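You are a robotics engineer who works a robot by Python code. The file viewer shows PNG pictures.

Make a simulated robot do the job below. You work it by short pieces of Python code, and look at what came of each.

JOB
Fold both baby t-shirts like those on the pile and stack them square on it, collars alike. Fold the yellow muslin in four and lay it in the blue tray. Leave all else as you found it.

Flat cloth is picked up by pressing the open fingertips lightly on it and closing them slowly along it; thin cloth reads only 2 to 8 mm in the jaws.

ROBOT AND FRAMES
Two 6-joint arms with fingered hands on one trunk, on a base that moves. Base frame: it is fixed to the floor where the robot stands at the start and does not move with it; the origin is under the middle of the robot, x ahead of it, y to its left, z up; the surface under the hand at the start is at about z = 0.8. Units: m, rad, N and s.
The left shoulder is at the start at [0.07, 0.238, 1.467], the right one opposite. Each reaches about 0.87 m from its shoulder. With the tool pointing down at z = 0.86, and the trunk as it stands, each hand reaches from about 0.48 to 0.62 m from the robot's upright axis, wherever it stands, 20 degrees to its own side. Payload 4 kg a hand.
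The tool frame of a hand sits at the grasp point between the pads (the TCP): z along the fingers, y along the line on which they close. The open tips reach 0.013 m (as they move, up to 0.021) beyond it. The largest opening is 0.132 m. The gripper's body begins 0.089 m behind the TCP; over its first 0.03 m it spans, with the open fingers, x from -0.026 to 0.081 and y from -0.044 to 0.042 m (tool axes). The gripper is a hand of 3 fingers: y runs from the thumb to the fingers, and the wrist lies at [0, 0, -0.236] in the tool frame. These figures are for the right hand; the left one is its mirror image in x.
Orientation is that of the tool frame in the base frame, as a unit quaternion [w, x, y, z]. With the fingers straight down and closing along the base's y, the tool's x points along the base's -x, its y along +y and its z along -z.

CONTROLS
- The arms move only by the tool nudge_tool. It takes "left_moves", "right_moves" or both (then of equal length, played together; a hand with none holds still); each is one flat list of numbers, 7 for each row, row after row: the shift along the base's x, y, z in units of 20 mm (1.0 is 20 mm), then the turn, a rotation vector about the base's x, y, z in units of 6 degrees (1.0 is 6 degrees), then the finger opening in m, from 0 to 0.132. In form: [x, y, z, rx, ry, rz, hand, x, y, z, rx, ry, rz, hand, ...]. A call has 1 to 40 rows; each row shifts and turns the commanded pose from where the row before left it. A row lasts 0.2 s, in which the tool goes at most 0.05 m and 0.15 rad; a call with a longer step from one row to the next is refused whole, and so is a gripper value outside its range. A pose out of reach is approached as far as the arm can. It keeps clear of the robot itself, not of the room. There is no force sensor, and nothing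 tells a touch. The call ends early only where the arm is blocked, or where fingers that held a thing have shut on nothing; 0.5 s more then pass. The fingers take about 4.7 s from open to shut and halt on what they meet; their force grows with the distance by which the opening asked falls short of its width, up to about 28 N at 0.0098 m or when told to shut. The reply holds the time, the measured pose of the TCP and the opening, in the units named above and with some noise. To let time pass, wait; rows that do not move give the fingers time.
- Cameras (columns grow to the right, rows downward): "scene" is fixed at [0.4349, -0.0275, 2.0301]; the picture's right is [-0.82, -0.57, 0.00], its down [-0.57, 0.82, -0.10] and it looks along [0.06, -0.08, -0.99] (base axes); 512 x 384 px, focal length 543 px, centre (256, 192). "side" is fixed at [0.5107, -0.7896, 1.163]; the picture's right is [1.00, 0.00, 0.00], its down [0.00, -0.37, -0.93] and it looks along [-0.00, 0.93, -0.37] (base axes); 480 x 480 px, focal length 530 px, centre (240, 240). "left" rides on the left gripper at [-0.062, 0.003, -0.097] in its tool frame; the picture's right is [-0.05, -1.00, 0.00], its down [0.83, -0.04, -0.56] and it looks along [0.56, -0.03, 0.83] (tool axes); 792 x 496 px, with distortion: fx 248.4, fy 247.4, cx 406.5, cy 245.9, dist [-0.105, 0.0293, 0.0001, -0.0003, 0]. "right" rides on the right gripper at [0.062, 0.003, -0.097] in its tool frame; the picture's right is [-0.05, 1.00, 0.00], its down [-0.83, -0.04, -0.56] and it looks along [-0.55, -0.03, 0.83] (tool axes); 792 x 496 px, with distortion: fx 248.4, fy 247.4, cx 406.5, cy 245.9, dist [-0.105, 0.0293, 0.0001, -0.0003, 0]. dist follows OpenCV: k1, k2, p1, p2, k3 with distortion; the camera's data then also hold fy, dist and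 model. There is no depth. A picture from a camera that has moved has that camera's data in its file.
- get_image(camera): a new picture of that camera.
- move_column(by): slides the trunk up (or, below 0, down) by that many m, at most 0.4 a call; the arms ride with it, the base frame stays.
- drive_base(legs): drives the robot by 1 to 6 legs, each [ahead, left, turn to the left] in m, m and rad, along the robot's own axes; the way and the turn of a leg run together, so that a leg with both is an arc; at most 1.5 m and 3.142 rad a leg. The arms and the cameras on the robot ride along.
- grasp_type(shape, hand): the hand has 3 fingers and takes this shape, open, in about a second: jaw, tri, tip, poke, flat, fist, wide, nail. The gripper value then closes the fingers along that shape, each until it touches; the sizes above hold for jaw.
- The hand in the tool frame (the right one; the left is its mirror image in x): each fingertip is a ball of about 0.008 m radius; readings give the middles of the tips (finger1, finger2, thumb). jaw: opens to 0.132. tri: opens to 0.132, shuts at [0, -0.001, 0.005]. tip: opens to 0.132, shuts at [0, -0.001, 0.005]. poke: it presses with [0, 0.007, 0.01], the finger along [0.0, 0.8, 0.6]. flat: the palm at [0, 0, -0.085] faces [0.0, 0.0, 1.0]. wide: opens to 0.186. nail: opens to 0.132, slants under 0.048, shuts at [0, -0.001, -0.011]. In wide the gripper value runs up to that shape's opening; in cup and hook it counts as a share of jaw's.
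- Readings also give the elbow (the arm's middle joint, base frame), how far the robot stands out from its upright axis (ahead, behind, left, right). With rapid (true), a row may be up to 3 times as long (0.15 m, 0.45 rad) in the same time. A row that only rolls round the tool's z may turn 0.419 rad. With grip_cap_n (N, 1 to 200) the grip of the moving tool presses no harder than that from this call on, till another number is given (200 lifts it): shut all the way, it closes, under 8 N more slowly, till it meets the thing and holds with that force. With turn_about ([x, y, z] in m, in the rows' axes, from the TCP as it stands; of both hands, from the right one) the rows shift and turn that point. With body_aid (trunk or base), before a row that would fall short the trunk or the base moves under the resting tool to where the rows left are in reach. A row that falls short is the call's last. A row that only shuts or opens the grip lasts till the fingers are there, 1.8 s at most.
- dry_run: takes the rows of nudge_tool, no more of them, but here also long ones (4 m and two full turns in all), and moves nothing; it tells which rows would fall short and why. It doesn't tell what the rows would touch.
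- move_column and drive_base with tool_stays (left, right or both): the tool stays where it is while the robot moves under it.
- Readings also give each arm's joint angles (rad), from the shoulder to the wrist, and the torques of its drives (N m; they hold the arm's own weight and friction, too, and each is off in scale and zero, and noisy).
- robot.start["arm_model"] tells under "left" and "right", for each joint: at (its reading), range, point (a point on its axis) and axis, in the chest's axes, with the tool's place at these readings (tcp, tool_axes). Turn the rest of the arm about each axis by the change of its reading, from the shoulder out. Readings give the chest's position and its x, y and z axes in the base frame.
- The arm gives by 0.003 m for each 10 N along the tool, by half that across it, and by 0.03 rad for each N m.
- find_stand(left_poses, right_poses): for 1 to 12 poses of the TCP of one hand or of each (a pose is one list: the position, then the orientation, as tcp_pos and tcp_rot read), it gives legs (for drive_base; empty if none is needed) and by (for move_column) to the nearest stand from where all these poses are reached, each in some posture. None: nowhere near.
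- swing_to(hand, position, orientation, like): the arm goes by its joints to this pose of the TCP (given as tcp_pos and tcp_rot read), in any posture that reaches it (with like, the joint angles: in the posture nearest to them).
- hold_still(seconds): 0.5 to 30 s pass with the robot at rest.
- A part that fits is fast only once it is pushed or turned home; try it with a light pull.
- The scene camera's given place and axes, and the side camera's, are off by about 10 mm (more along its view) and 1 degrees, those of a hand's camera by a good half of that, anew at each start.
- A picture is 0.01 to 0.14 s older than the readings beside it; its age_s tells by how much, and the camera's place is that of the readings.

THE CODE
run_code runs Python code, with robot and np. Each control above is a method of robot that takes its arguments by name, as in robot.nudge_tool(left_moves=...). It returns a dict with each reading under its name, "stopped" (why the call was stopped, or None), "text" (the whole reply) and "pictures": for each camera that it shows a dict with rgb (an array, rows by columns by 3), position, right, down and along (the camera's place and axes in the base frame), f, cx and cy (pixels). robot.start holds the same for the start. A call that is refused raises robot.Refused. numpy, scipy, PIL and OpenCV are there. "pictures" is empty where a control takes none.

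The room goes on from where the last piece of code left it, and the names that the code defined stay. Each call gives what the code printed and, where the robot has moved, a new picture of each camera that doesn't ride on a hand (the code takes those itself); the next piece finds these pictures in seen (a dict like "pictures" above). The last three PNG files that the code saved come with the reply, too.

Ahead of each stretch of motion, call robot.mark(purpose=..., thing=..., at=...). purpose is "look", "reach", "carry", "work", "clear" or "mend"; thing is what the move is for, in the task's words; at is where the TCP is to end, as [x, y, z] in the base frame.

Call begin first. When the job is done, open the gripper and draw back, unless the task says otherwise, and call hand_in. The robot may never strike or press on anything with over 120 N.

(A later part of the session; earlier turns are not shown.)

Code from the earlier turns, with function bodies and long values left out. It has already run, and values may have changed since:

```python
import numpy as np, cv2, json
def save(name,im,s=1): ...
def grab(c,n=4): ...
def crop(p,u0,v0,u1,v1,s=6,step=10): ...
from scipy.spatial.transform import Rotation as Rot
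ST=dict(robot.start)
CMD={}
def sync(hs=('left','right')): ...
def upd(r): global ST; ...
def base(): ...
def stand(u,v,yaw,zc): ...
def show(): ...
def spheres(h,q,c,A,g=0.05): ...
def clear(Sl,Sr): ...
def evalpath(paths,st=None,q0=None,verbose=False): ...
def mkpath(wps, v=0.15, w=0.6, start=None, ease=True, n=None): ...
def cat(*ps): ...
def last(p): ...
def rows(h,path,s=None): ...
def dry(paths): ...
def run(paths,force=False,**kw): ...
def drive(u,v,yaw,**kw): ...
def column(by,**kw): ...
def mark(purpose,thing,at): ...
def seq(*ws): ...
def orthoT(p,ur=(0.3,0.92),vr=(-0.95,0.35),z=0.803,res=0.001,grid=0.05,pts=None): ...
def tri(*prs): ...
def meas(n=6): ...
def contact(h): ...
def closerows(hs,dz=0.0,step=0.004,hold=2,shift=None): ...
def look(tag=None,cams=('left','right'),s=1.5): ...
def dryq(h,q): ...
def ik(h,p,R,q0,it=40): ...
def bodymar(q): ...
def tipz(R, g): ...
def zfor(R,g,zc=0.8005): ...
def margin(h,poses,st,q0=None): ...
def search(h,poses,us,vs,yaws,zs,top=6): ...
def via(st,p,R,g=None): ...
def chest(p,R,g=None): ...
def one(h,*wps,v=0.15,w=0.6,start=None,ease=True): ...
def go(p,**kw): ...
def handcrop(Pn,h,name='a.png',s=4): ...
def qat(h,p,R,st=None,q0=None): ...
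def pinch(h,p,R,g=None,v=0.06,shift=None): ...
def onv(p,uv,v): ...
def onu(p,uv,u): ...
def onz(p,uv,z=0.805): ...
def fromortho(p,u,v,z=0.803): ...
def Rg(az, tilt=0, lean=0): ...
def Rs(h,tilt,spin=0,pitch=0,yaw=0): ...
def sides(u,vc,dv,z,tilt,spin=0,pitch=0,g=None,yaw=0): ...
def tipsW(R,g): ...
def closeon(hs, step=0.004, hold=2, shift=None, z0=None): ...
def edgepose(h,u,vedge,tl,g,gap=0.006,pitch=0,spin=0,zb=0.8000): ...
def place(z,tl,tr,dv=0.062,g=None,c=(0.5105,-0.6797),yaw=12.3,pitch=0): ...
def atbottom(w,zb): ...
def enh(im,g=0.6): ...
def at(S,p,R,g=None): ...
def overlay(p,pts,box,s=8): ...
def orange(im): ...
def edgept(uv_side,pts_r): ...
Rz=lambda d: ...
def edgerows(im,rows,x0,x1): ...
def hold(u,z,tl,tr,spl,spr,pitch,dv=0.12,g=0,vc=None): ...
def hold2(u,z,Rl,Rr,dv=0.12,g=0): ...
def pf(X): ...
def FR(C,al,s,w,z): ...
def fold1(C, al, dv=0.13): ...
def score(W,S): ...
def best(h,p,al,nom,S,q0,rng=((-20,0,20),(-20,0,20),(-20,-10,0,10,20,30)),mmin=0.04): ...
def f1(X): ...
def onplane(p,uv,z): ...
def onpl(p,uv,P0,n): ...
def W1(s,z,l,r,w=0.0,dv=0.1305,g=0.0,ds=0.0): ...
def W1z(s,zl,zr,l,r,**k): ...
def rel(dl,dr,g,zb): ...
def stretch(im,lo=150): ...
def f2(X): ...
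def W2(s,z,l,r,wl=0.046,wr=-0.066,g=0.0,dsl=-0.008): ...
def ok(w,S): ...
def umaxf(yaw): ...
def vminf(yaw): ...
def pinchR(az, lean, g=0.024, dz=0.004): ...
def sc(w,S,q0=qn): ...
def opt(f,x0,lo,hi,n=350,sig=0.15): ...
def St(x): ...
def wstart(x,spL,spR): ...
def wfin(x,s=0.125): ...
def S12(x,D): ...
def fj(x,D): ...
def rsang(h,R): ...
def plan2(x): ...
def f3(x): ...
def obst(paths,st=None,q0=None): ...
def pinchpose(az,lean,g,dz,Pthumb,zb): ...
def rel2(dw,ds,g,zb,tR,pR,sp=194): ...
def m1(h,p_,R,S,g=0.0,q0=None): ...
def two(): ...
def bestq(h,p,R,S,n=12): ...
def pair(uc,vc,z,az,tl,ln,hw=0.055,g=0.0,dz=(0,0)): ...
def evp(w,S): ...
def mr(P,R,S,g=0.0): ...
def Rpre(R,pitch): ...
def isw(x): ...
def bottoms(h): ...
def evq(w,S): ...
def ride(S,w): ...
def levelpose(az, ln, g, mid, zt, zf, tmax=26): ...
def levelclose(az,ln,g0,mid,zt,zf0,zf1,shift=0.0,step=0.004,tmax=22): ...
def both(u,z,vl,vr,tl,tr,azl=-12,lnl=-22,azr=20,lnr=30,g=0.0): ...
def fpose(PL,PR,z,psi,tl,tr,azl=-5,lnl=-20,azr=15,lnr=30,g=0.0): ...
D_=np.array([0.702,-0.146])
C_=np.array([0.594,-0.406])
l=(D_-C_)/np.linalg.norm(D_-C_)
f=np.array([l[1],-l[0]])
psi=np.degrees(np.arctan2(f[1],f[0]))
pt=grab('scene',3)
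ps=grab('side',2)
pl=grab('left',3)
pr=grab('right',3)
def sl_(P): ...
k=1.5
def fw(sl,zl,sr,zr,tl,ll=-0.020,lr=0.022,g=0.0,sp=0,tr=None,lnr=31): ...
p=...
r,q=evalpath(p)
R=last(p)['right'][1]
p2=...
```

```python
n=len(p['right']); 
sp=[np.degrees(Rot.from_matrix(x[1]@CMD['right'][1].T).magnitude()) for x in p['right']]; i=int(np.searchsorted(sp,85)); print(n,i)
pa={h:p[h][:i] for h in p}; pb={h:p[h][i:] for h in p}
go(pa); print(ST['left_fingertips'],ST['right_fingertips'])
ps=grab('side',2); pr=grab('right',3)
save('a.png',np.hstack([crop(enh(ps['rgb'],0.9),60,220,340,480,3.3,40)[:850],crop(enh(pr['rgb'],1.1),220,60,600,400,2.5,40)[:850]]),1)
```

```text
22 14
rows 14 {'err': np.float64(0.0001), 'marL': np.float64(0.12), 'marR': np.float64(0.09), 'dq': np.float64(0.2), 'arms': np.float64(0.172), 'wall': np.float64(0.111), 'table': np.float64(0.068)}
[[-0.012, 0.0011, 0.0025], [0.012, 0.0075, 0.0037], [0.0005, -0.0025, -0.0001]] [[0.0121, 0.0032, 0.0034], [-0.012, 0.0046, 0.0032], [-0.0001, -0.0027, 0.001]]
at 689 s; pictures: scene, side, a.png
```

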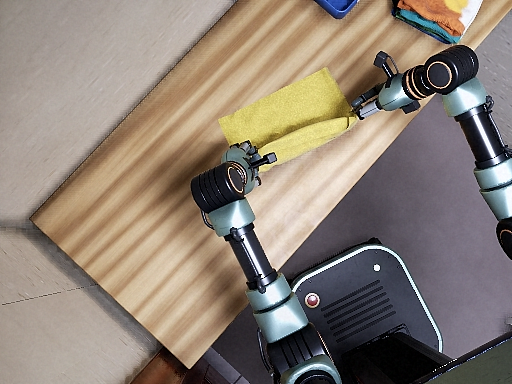

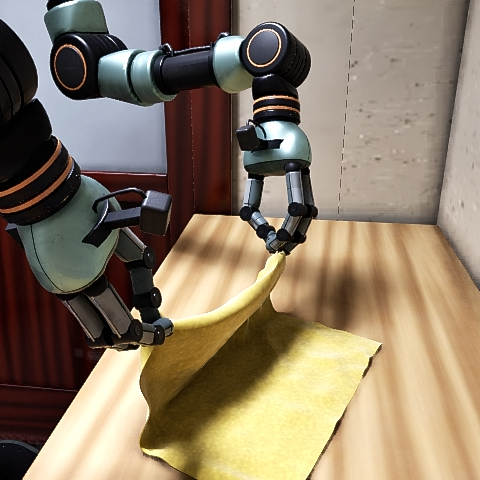

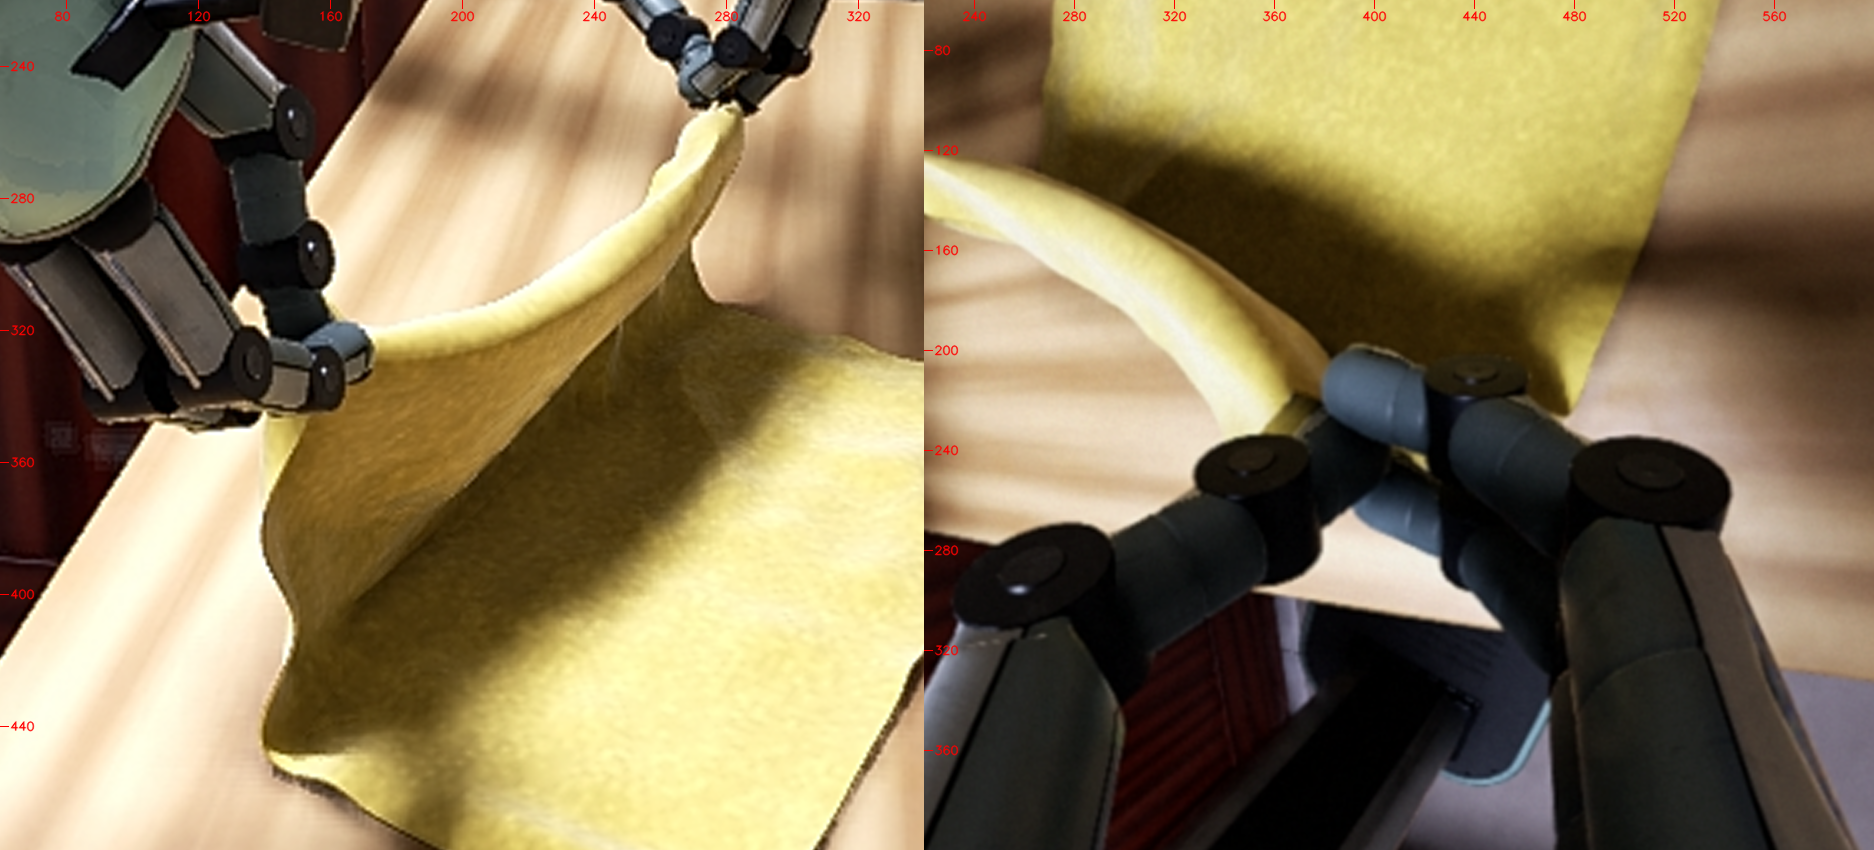

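```python
p=mkpath(seq(fw(0.156,0.916,0.156,0.926,13,sp=140,lr=0.006,lnr=25)),v=0.05,w=0.7); go(p); print(ST['left_fingertips'],ST['right_fingertips'])
ps=grab('side',2); pt=grab('scene',3)
save('a.png',np.hstack([orthoT(pt,(0.40,0.75),(-0.45,-0.05),0.803,0.00042)[:830],crop(enh(ps['rgb'],0.9),60,220,400,480,3.2,40)[:830]]),1)
```

```text
rows 9 {'err': np.float64(0.0001), 'marL': np.float64(0.11), 'marR': np.float64(0.08), 'dq': np.float64(0.13), 'arms': np.float64(0.197), 'wall': np.float64(0.11), 'table': np.float64(0.159)}
[[-0.012, 0.0011, 0.0025], [0.012, 0.0075, 0.0037], [0.0005, -0.0025, -0.0001]] [[0.0121, 0.0032, 0.0034], [-0.012, 0.0046, 0.0032], [-0.0001, -0.0027, 0.001]]
at 691 s; pictures: scene, side
```

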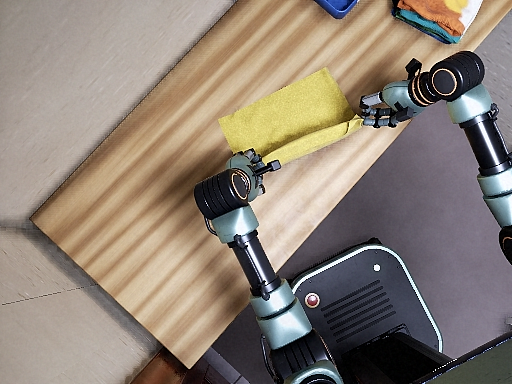

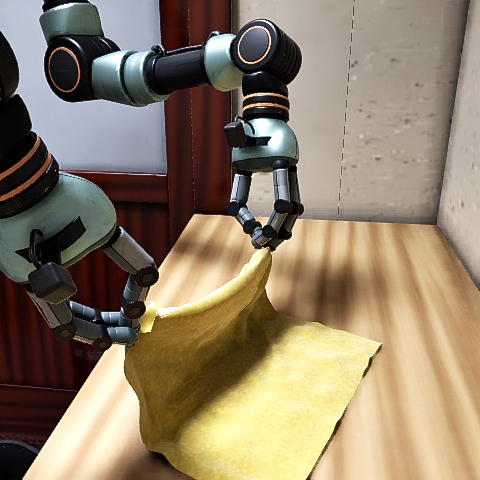

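```python
ps=grab('side',2); pt=grab('scene',3); pr=grab('right',3)
save('c.png',np.hstack([orthoT(pt,(0.40,0.75),(-0.45,-0.05),0.803,0.00042)[:830],crop(enh(ps['rgb'],0.9),60,220,400,480,3.2,40)[:830]]),1)
save('b.png',pr['rgb'],1.5)
```

```text
at 691 s; pictures: b.png
```

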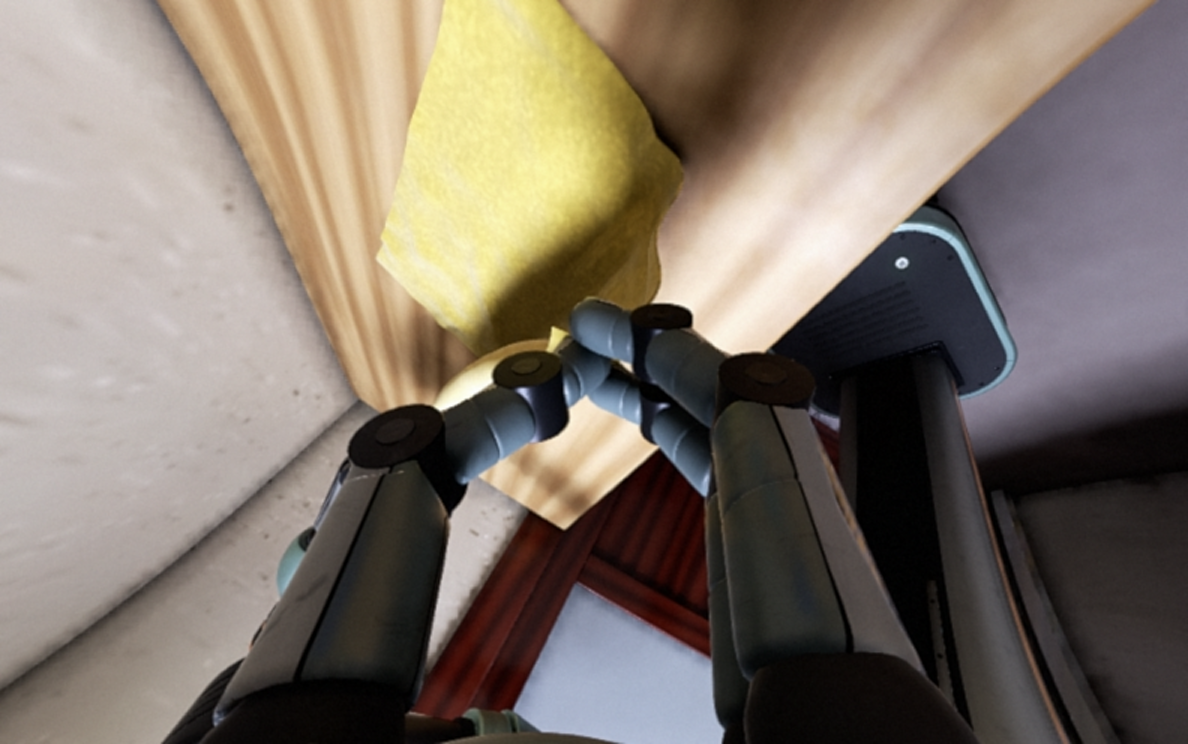

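```python
mark('work','yellow muslin',(0.605,-0.262,0.828))
p=mkpath(seq(fw(0.138,0.907,0.138,0.917,14,sp=140,lr=0.003,lnr=25),fw(0.10,0.869,0.10,0.879,18,sp=140,lr=0.002,lnr=25),fw(0.068,0.838,0.062,0.842,21,sp=140,lr=0.002,lnr=25),fw(0.052,0.829,0.042,0.829,22,sp=140,lr=0.002,lnr=25)),v=0.06)
print(obst(p)); go(p); print(ST['left_fingertips'],ST['right_fingertips'])
pt=grab('scene',4); ps=grab('side',2); pl=grab('left',3); pr=grab('right',3)
save('a.png',orthoT(pt,(0.40,0.75),(-0.45,-0.05),0.806,0.00042),1)
save('b.png',np.vstack([pl['rgb'],pr['rgb']]),1.5)
```

```text
{'pile': 0.089, 'tray': 0.103}
rows 14 {'err': np.float64(0.0002), 'marL': np.float64(0.11), 'marR': np.float64(0.09), 'dq': np.float64(0.13), 'arms': np.float64(0.213), 'wall': np.float64(0.11), 'table': np.float64(0.069)}
[[-0.012, 0.0011, 0.0025], [0.012, 0.0075, 0.0037], [0.0005, -0.0025, -0.0001]] [[0.0121, 0.0032, 0.0034], [-0.012, 0.0046, 0.0032], [0.0004, -0.0021, 0.0015]]
at 694 s; pictures: scene, side, a.png, b.png
```

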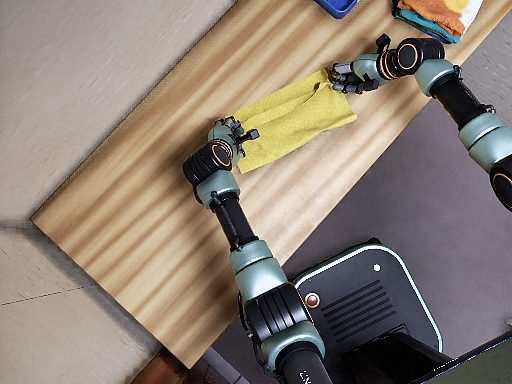

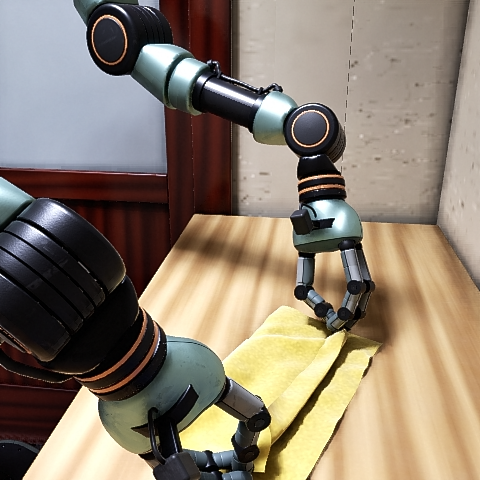

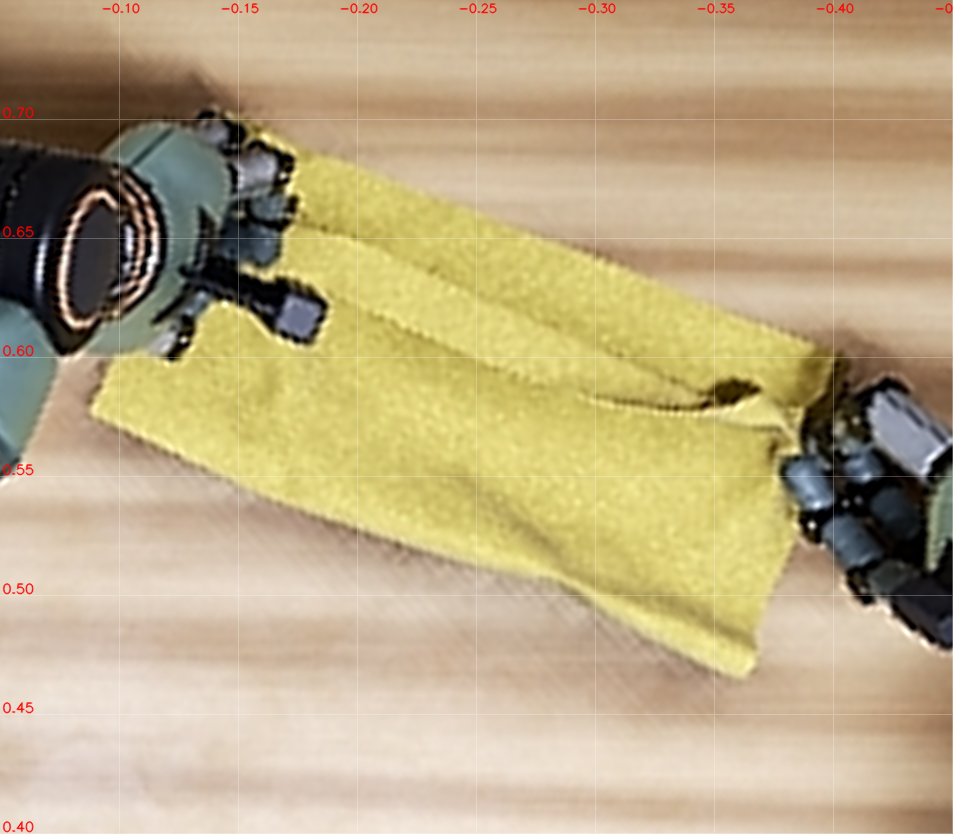

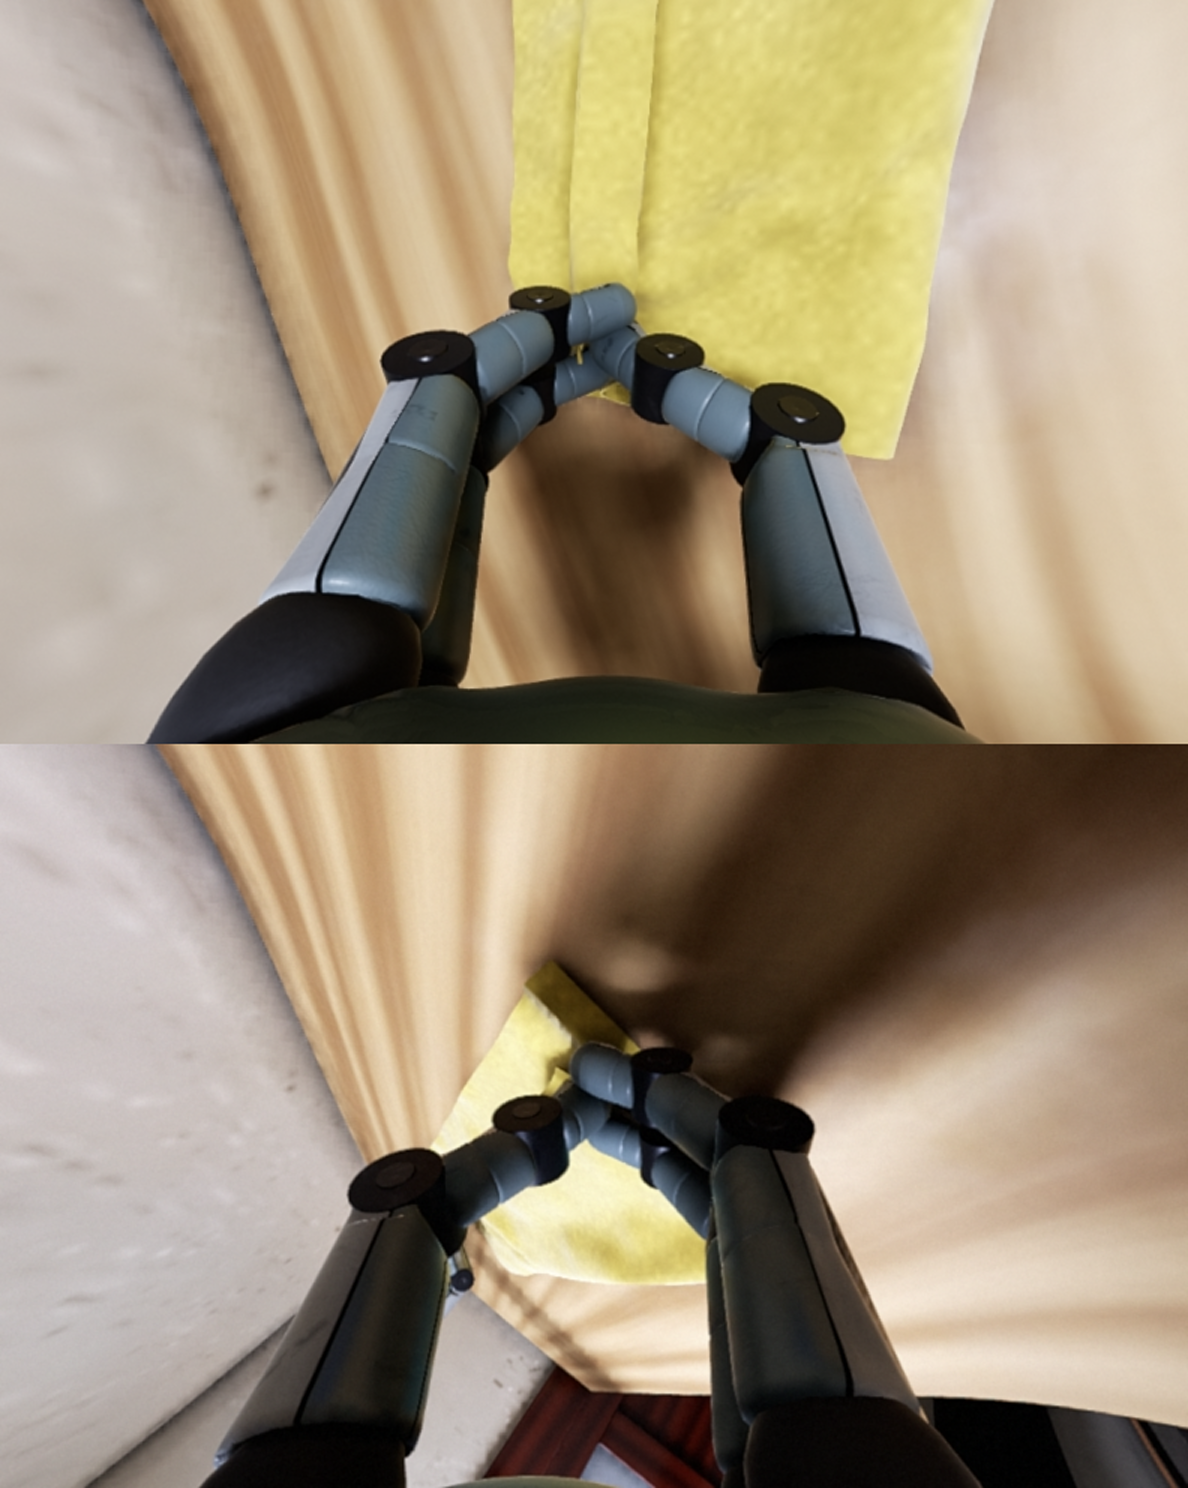

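```python
w1_=fw(0.049,0.826,0.026,0.827,22,sp=140,lr=0.002,lnr=25)
p=mkpath(seq(w1_),v=0.04)
for g in (0.008,0.016,0.022,0.022): p=cat(p,{h:[(w1_[h][0]+[0,0,0.15*g],w1_[h][1],g)] for h in w1_})
go(p); upd(robot.hold_still(seconds=0.6)); print(bottoms('left'),bottoms('right'))
pt=grab('scene',4); ps=grab('side',2); pl=grab('left',3); pr=grab('right',3)
save('a.png',orthoT(pt,(0.40,0.75),(-0.45,-0.05),0.806,0.00042),1)
save('b.png',np.vstack([pl['rgb'],pr['rgb']]),1.5)
```

```text
rows 8 {'err': np.float64(0.0019), 'marL': np.float64(0.21), 'marR': np.float64(0.15), 'dq': np.float64(0.18), 'arms': np.float64(0.216), 'wall': np.float64(0.111), 'table': np.float64(0.067)}
[[ 0.6591 -0.1654  0.8262]
 [ 0.6708 -0.1469  0.8173]
 [ 0.6303 -0.1415  0.8093]] [[ 0.5639 -0.4104  0.8047]
 [ 0.5536 -0.3905  0.8071]
 [ 0.5891 -0.3883  0.8266]]
at 698 s; pictures: scene, side, a.png, b.png
```

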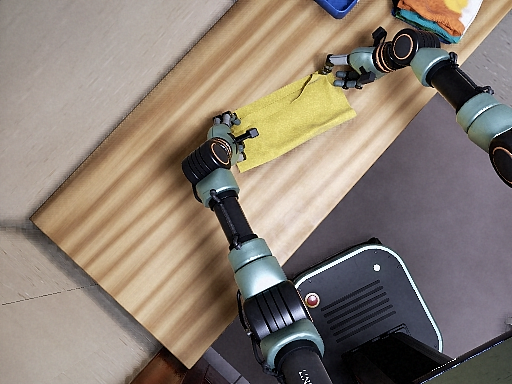

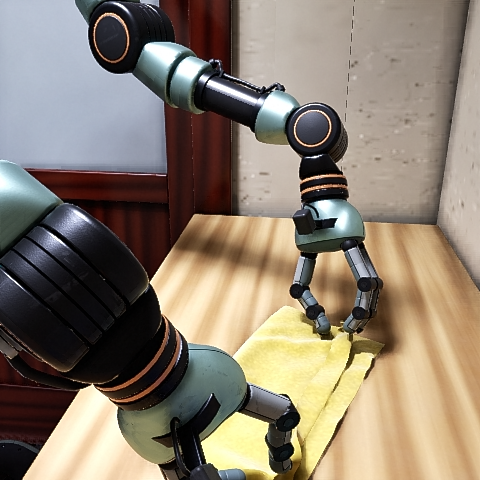

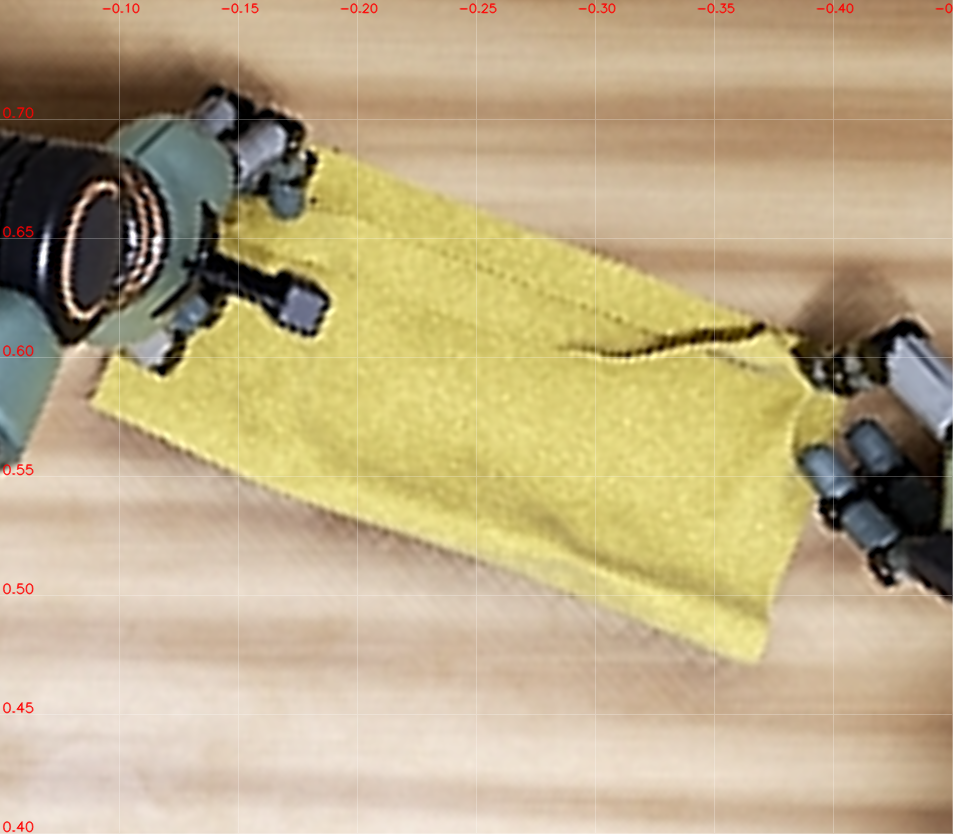

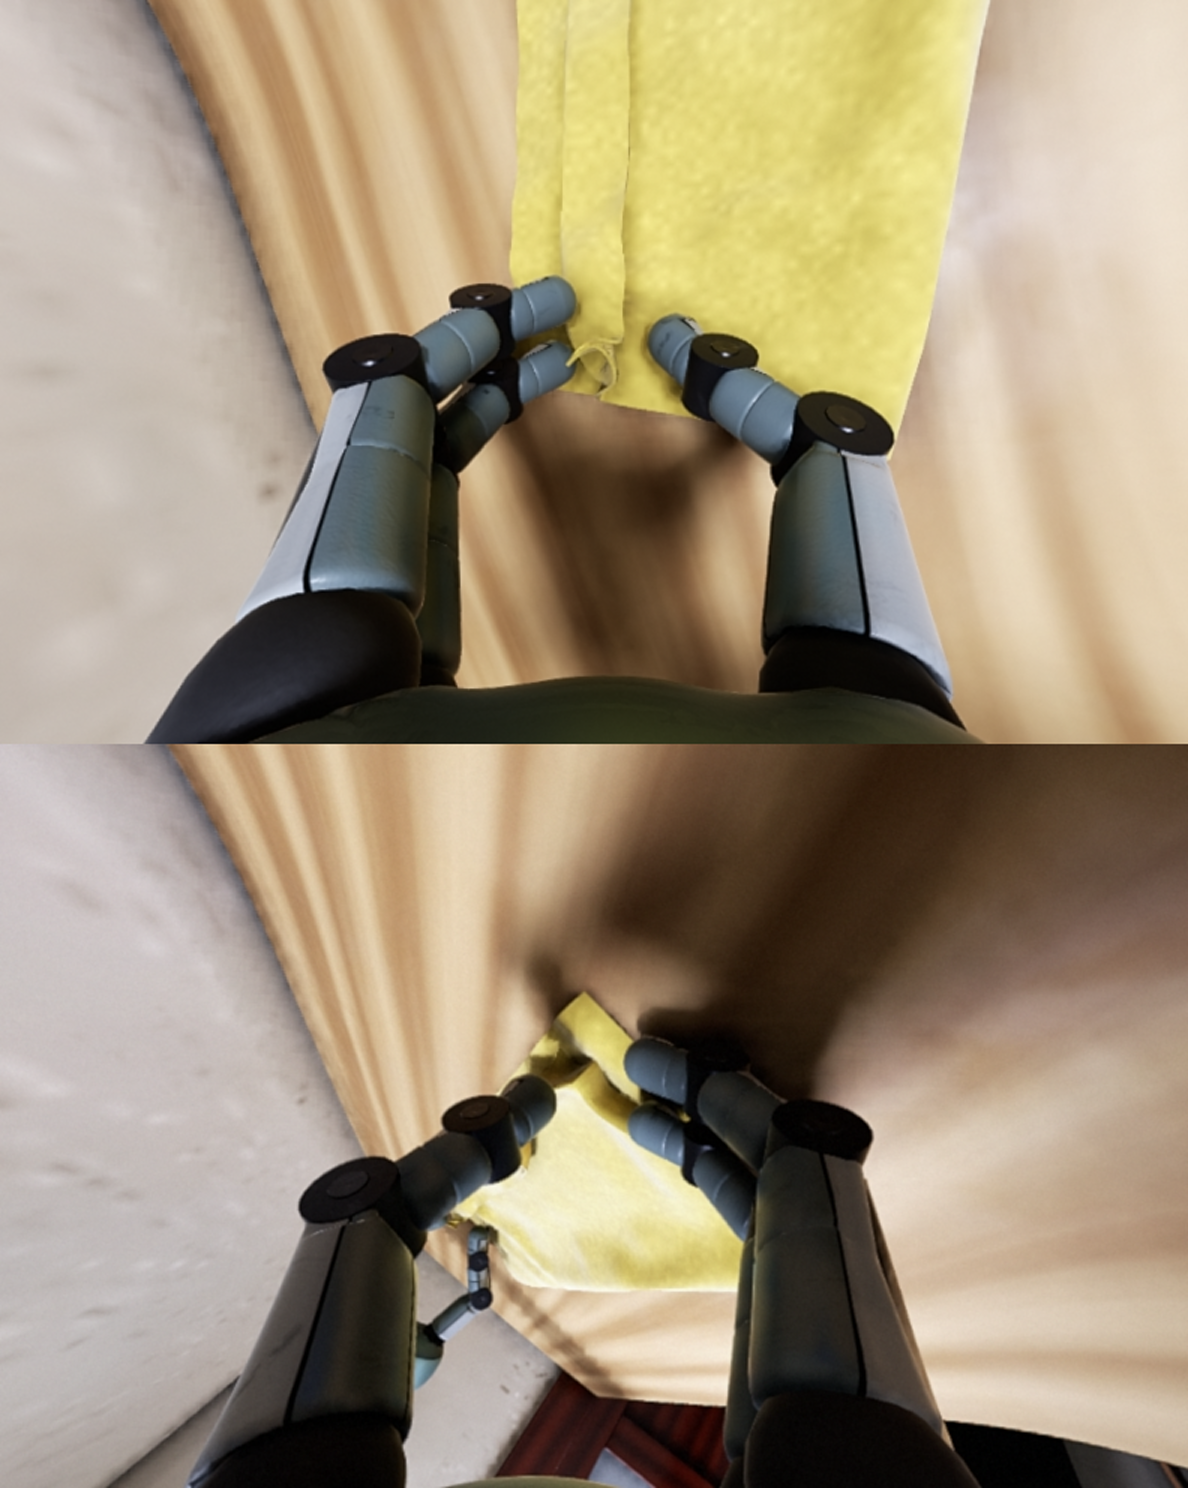

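```python
mark('work','yellow muslin',(0.70,-0.17,0.83))
column(-0.08,tool_stays='both')
def tipto(Pxy,zb,R,g,i=2):
    T=tipsW(R,g); return (np.array([Pxy[0]-T[i,0],Pxy[1]-T[i,1],zb+0.008-T[i,2]]),R,g)
def Q(s,ll): return C_-s*f+ll*l
RL_=Rg(psi-8,22,-21); g=0.022
wl1=tipto(Q(0.062,0.256),0.8092,RL_,g); wl2=tipto(Q(0.008,0.254),0.8088,RL_,g); wl3=tipto(Q(0.0,0.24),0.835,RL_,g)
P0,R0_,_=CMD['right']
wr=[(P0+[0,0,0.012],R0_,g),(np.array([*Q(0.04,0.0),0.875]),Rg(psi+12,22,25)@Rz(80),g),(np.array([*Q(0.05,0.03),0.875]),Rg(psi+12,22,25)@Rz(30),g)]
p=mkpath({'left':[wl1,wl2,wl3],'right':wr},v=0.05,w=0.8); print(evalpath(p)[0],obst(p)); go(p)
pt=grab('scene',4); ps=grab('side',2); pl=grab('left',3); pr=grab('right',3)
save('a.png',orthoT(pt,(0.40,0.75),(-0.45,-0.05),0.806,0.00042),1)
save('b.png',np.vstack([pl['rgb'],pr['rgb']]),1.5)
```

```text
{'err': np.float64(0.0002), 'marL': np.float64(0.18), 'marR': np.float64(0.12), 'dq': np.float64(0.14), 'arms': np.float64(0.145), 'wall': np.float64(0.111), 'table': np.float64(0.069)} {'pile': 0.08, 'tray': 0.093}
rows 16 {'err': np.float64(0.0002), 'marL': np.float64(0.18), 'marR': np.float64(0.12), 'dq': np.float64(0.14), 'arms': np.float64(0.145), 'wall': np.float64(0.111), 'table': np.float64(0.069)}
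at 703 s; pictures: scene, side, a.png, b.png
```

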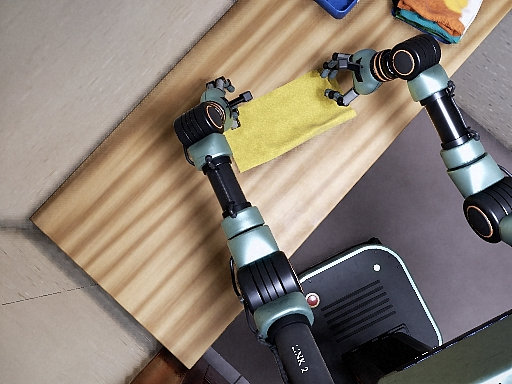

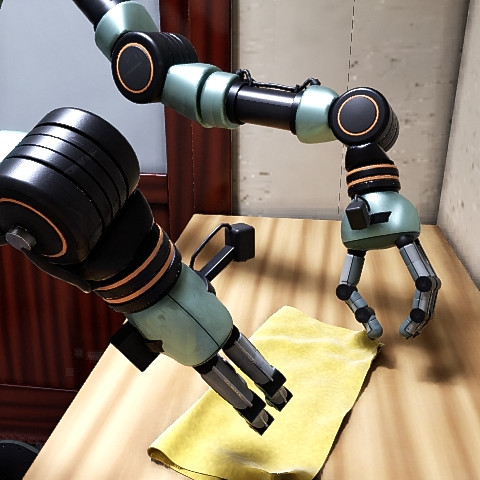

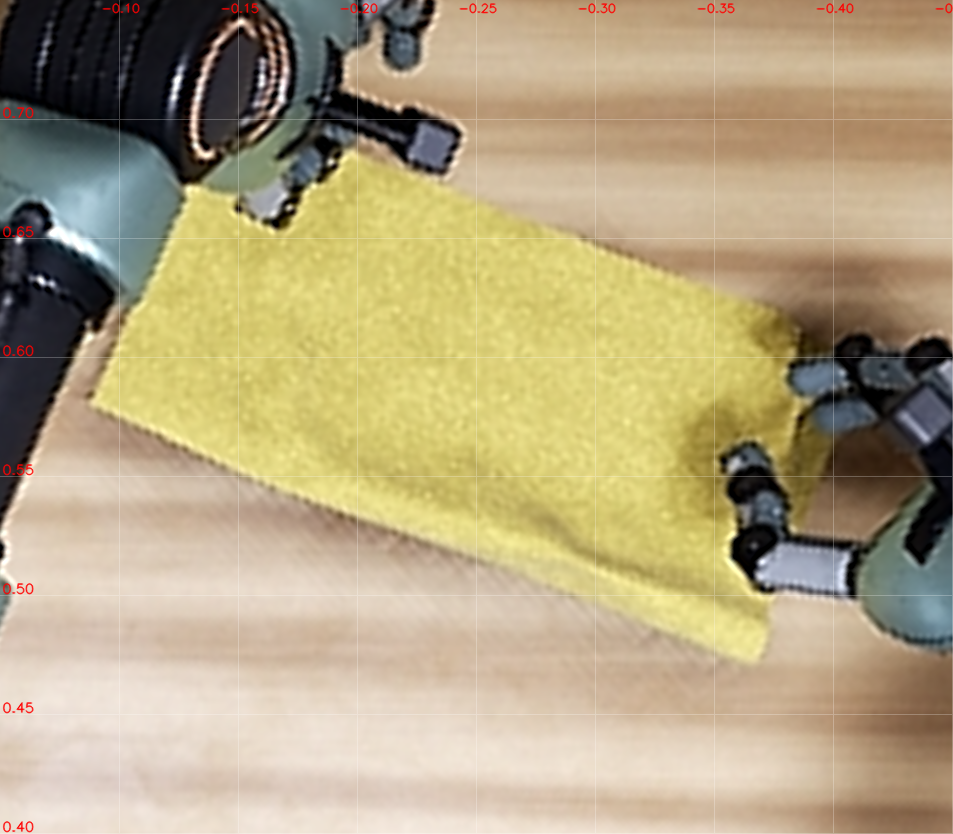

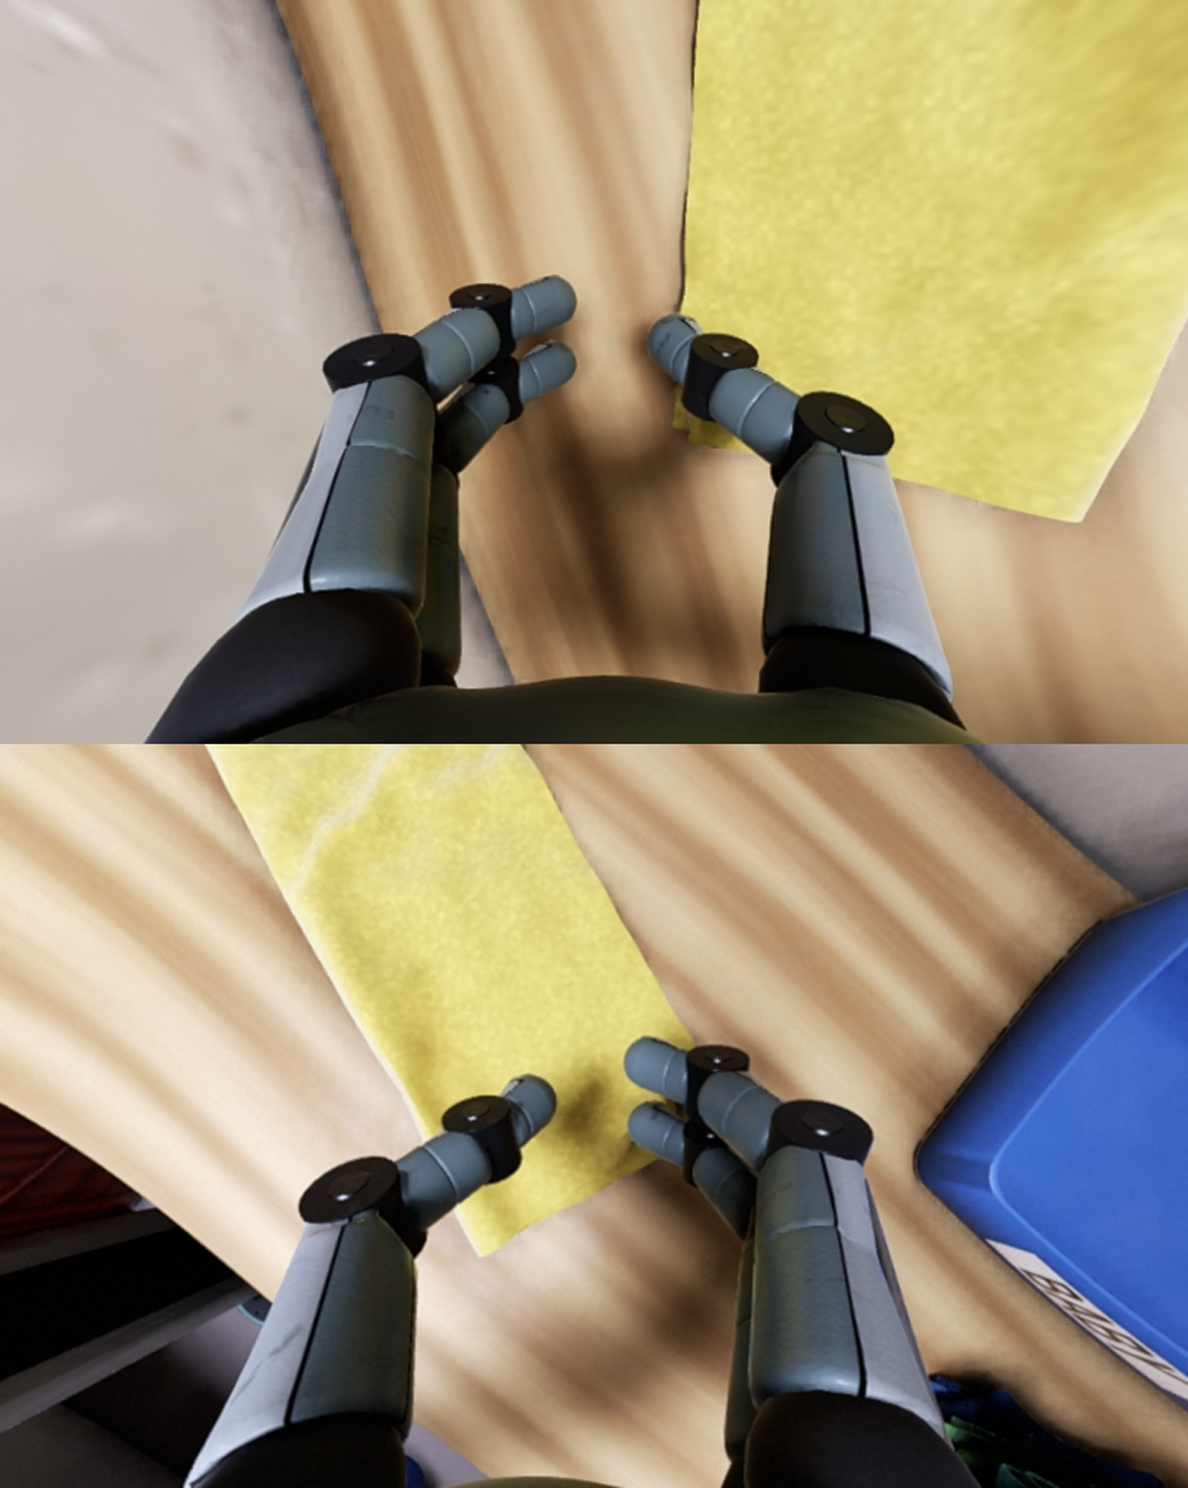

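```python
M_=np.array([0.472,-0.369]); S4=stand(-0.01,-0.575,20,1.33)
c4,A4=S4; print('M rel',np.round(A4.T@(np.array([*M_,0])-c4),3),'C rel',np.round(A4.T@(np.array([*C_,0])-c4),3))
wL=via(S4,(0.47,-0.345,0.905),Rg(12,10,-32),0.036); wR=via(S4,(0.575,-0.43,0.905),Rg(48,10,20),0.04)
p=mkpath({'left':[(CMD['left'][0]+[-0.03,0.0,0.04],None,None),wL],'right':[(CMD['right'][0]+[0,0,0.02],None,None),wR]},v=0.12,w=0.7)
r,q=evalpath(p); print(r,obst(p),np.round(wL[0],3),np.round(wR[0],3))
c,A=base(); w_=last(p)
for a in (0.25,0.5,0.75,1):
    S=stand(0.012+(-0.022)*a+0.19*a*(1-a),-0.04-0.535*a,-22+42*a,1.33); qc=q; ww={h:ride(S,w_[h]) for h in w_}
    print(a,np.round(S[0],3),round(umaxf(-22+42*a),3),evq(ww,S),evalpath({h:[ww[h]] for h in ww},S,q)[0]['wall'])
```

```text
M rel [ 0.52   0.029 -1.33 ] C rel [ 0.622 -0.048 -1.33 ]
{'err': np.float64(0.0002), 'marL': np.float64(-0.01), 'marR': np.float64(0.09), 'dq': np.float64(0.17), 'arms': np.float64(0.07), 'wall': np.float64(0.111), 'table': np.float64(0.107)} {'pile': 0.173, 'tray': 0.139} [ 0.521 -0.19   0.903] [ 0.543 -0.323  0.903]
0.25 [ 0.045 -0.174  1.33 ] 0.075 {'L': -0.01, 'R': 0.09, 'err': 0.0002, 'arms': 0.07, 'pile': 0.173, 'tray': 0.145} 0.211
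0.5 [ 0.052 -0.308  1.33 ] 0.104 {'L': -0.01, 'R': 0.09, 'err': 0.0002, 'arms': 0.07, 'pile': 0.168, 'tray': 0.115} 0.174
0.75 [ 0.034 -0.441  1.33 ] 0.08 {'L': -0.01, 'R': 0.09, 'err': 0.0002, 'arms': 0.07, 'pile': 0.144, 'tray': 0.096} 0.169
1 [-0.007 -0.574  1.33 ] 0.058 {'L': -0.01, 'R': 0.09, 'err': 0.0002, 'arms': 0.07, 'pile': 0.114, 'tray': 0.104} 0.076
at 703 s; pictures: none, as the robot has not moved
```

```python
mark('reach','yellow muslin',(0.53,-0.375,0.82))
go(p); drive(-0.01,-0.575,20); show()
pt=grab('scene',4); ps=grab('side',2); pl=grab('left',6); pr=grab('right',6)
save('b.png',np.vstack([pl['rgb'],pr['rgb']]),1.5)
save('a.png',np.hstack([orthoT(pl,(0.44,0.66),(-0.44,-0.26),0.805,0.00025,0.02),orthoT(pr,(0.44,0.66),(-0.44,-0.26),0.805,0.00025,0.02)]),1)
```

```text
rows 10 {'err': np.float64(0.0002), 'marL': np.float64(-0.01), 'marR': np.float64(0.09), 'dq': np.float64(0.17), 'arms': np.float64(0.07), 'wall': np.float64(0.111), 'table': np.float64(0.107)}
t 709.3 chest [-0.008 -0.574  1.33 ] yaw 19.6 travel [-0.775, 0.165] out [0.67, 0.26, 0.3, 0.3]
left [ 0.4697 -0.3479  0.9032] err [0. 0. 0.] rot err 0.000 w 0.0351 tips [[-0.0122, 0.026, 0.0048], [0.0114, 0.0256, 0.0061], [-0.0003, -0.0271, 0.0033]] 
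   q [0.302, -0.168, 0.0, 1.571, 0.41, -1.721, 0.049] tau [10.45, -4.29, -0.19, 4.28, 0.53, 0.09, 0.04]
right [ 0.5743 -0.4337  0.903 ] err [0. 0. 0.] rot err 0.000 w 0.0382 tips [[0.0119, 0.0279, 0.0053], [-0.0122, 0.0277, 0.0045], [0.0003, -0.0294, 0.0048]] 
   q [0.649, -0.173, 0.0, 1.098, 0.251, -1.716, -0.311] tau [15.45, -2.59, 0.0, 6.06, 0.46, 0.05, 0.08]
at 709 s; pictures: scene, side, b.png, a.png
```

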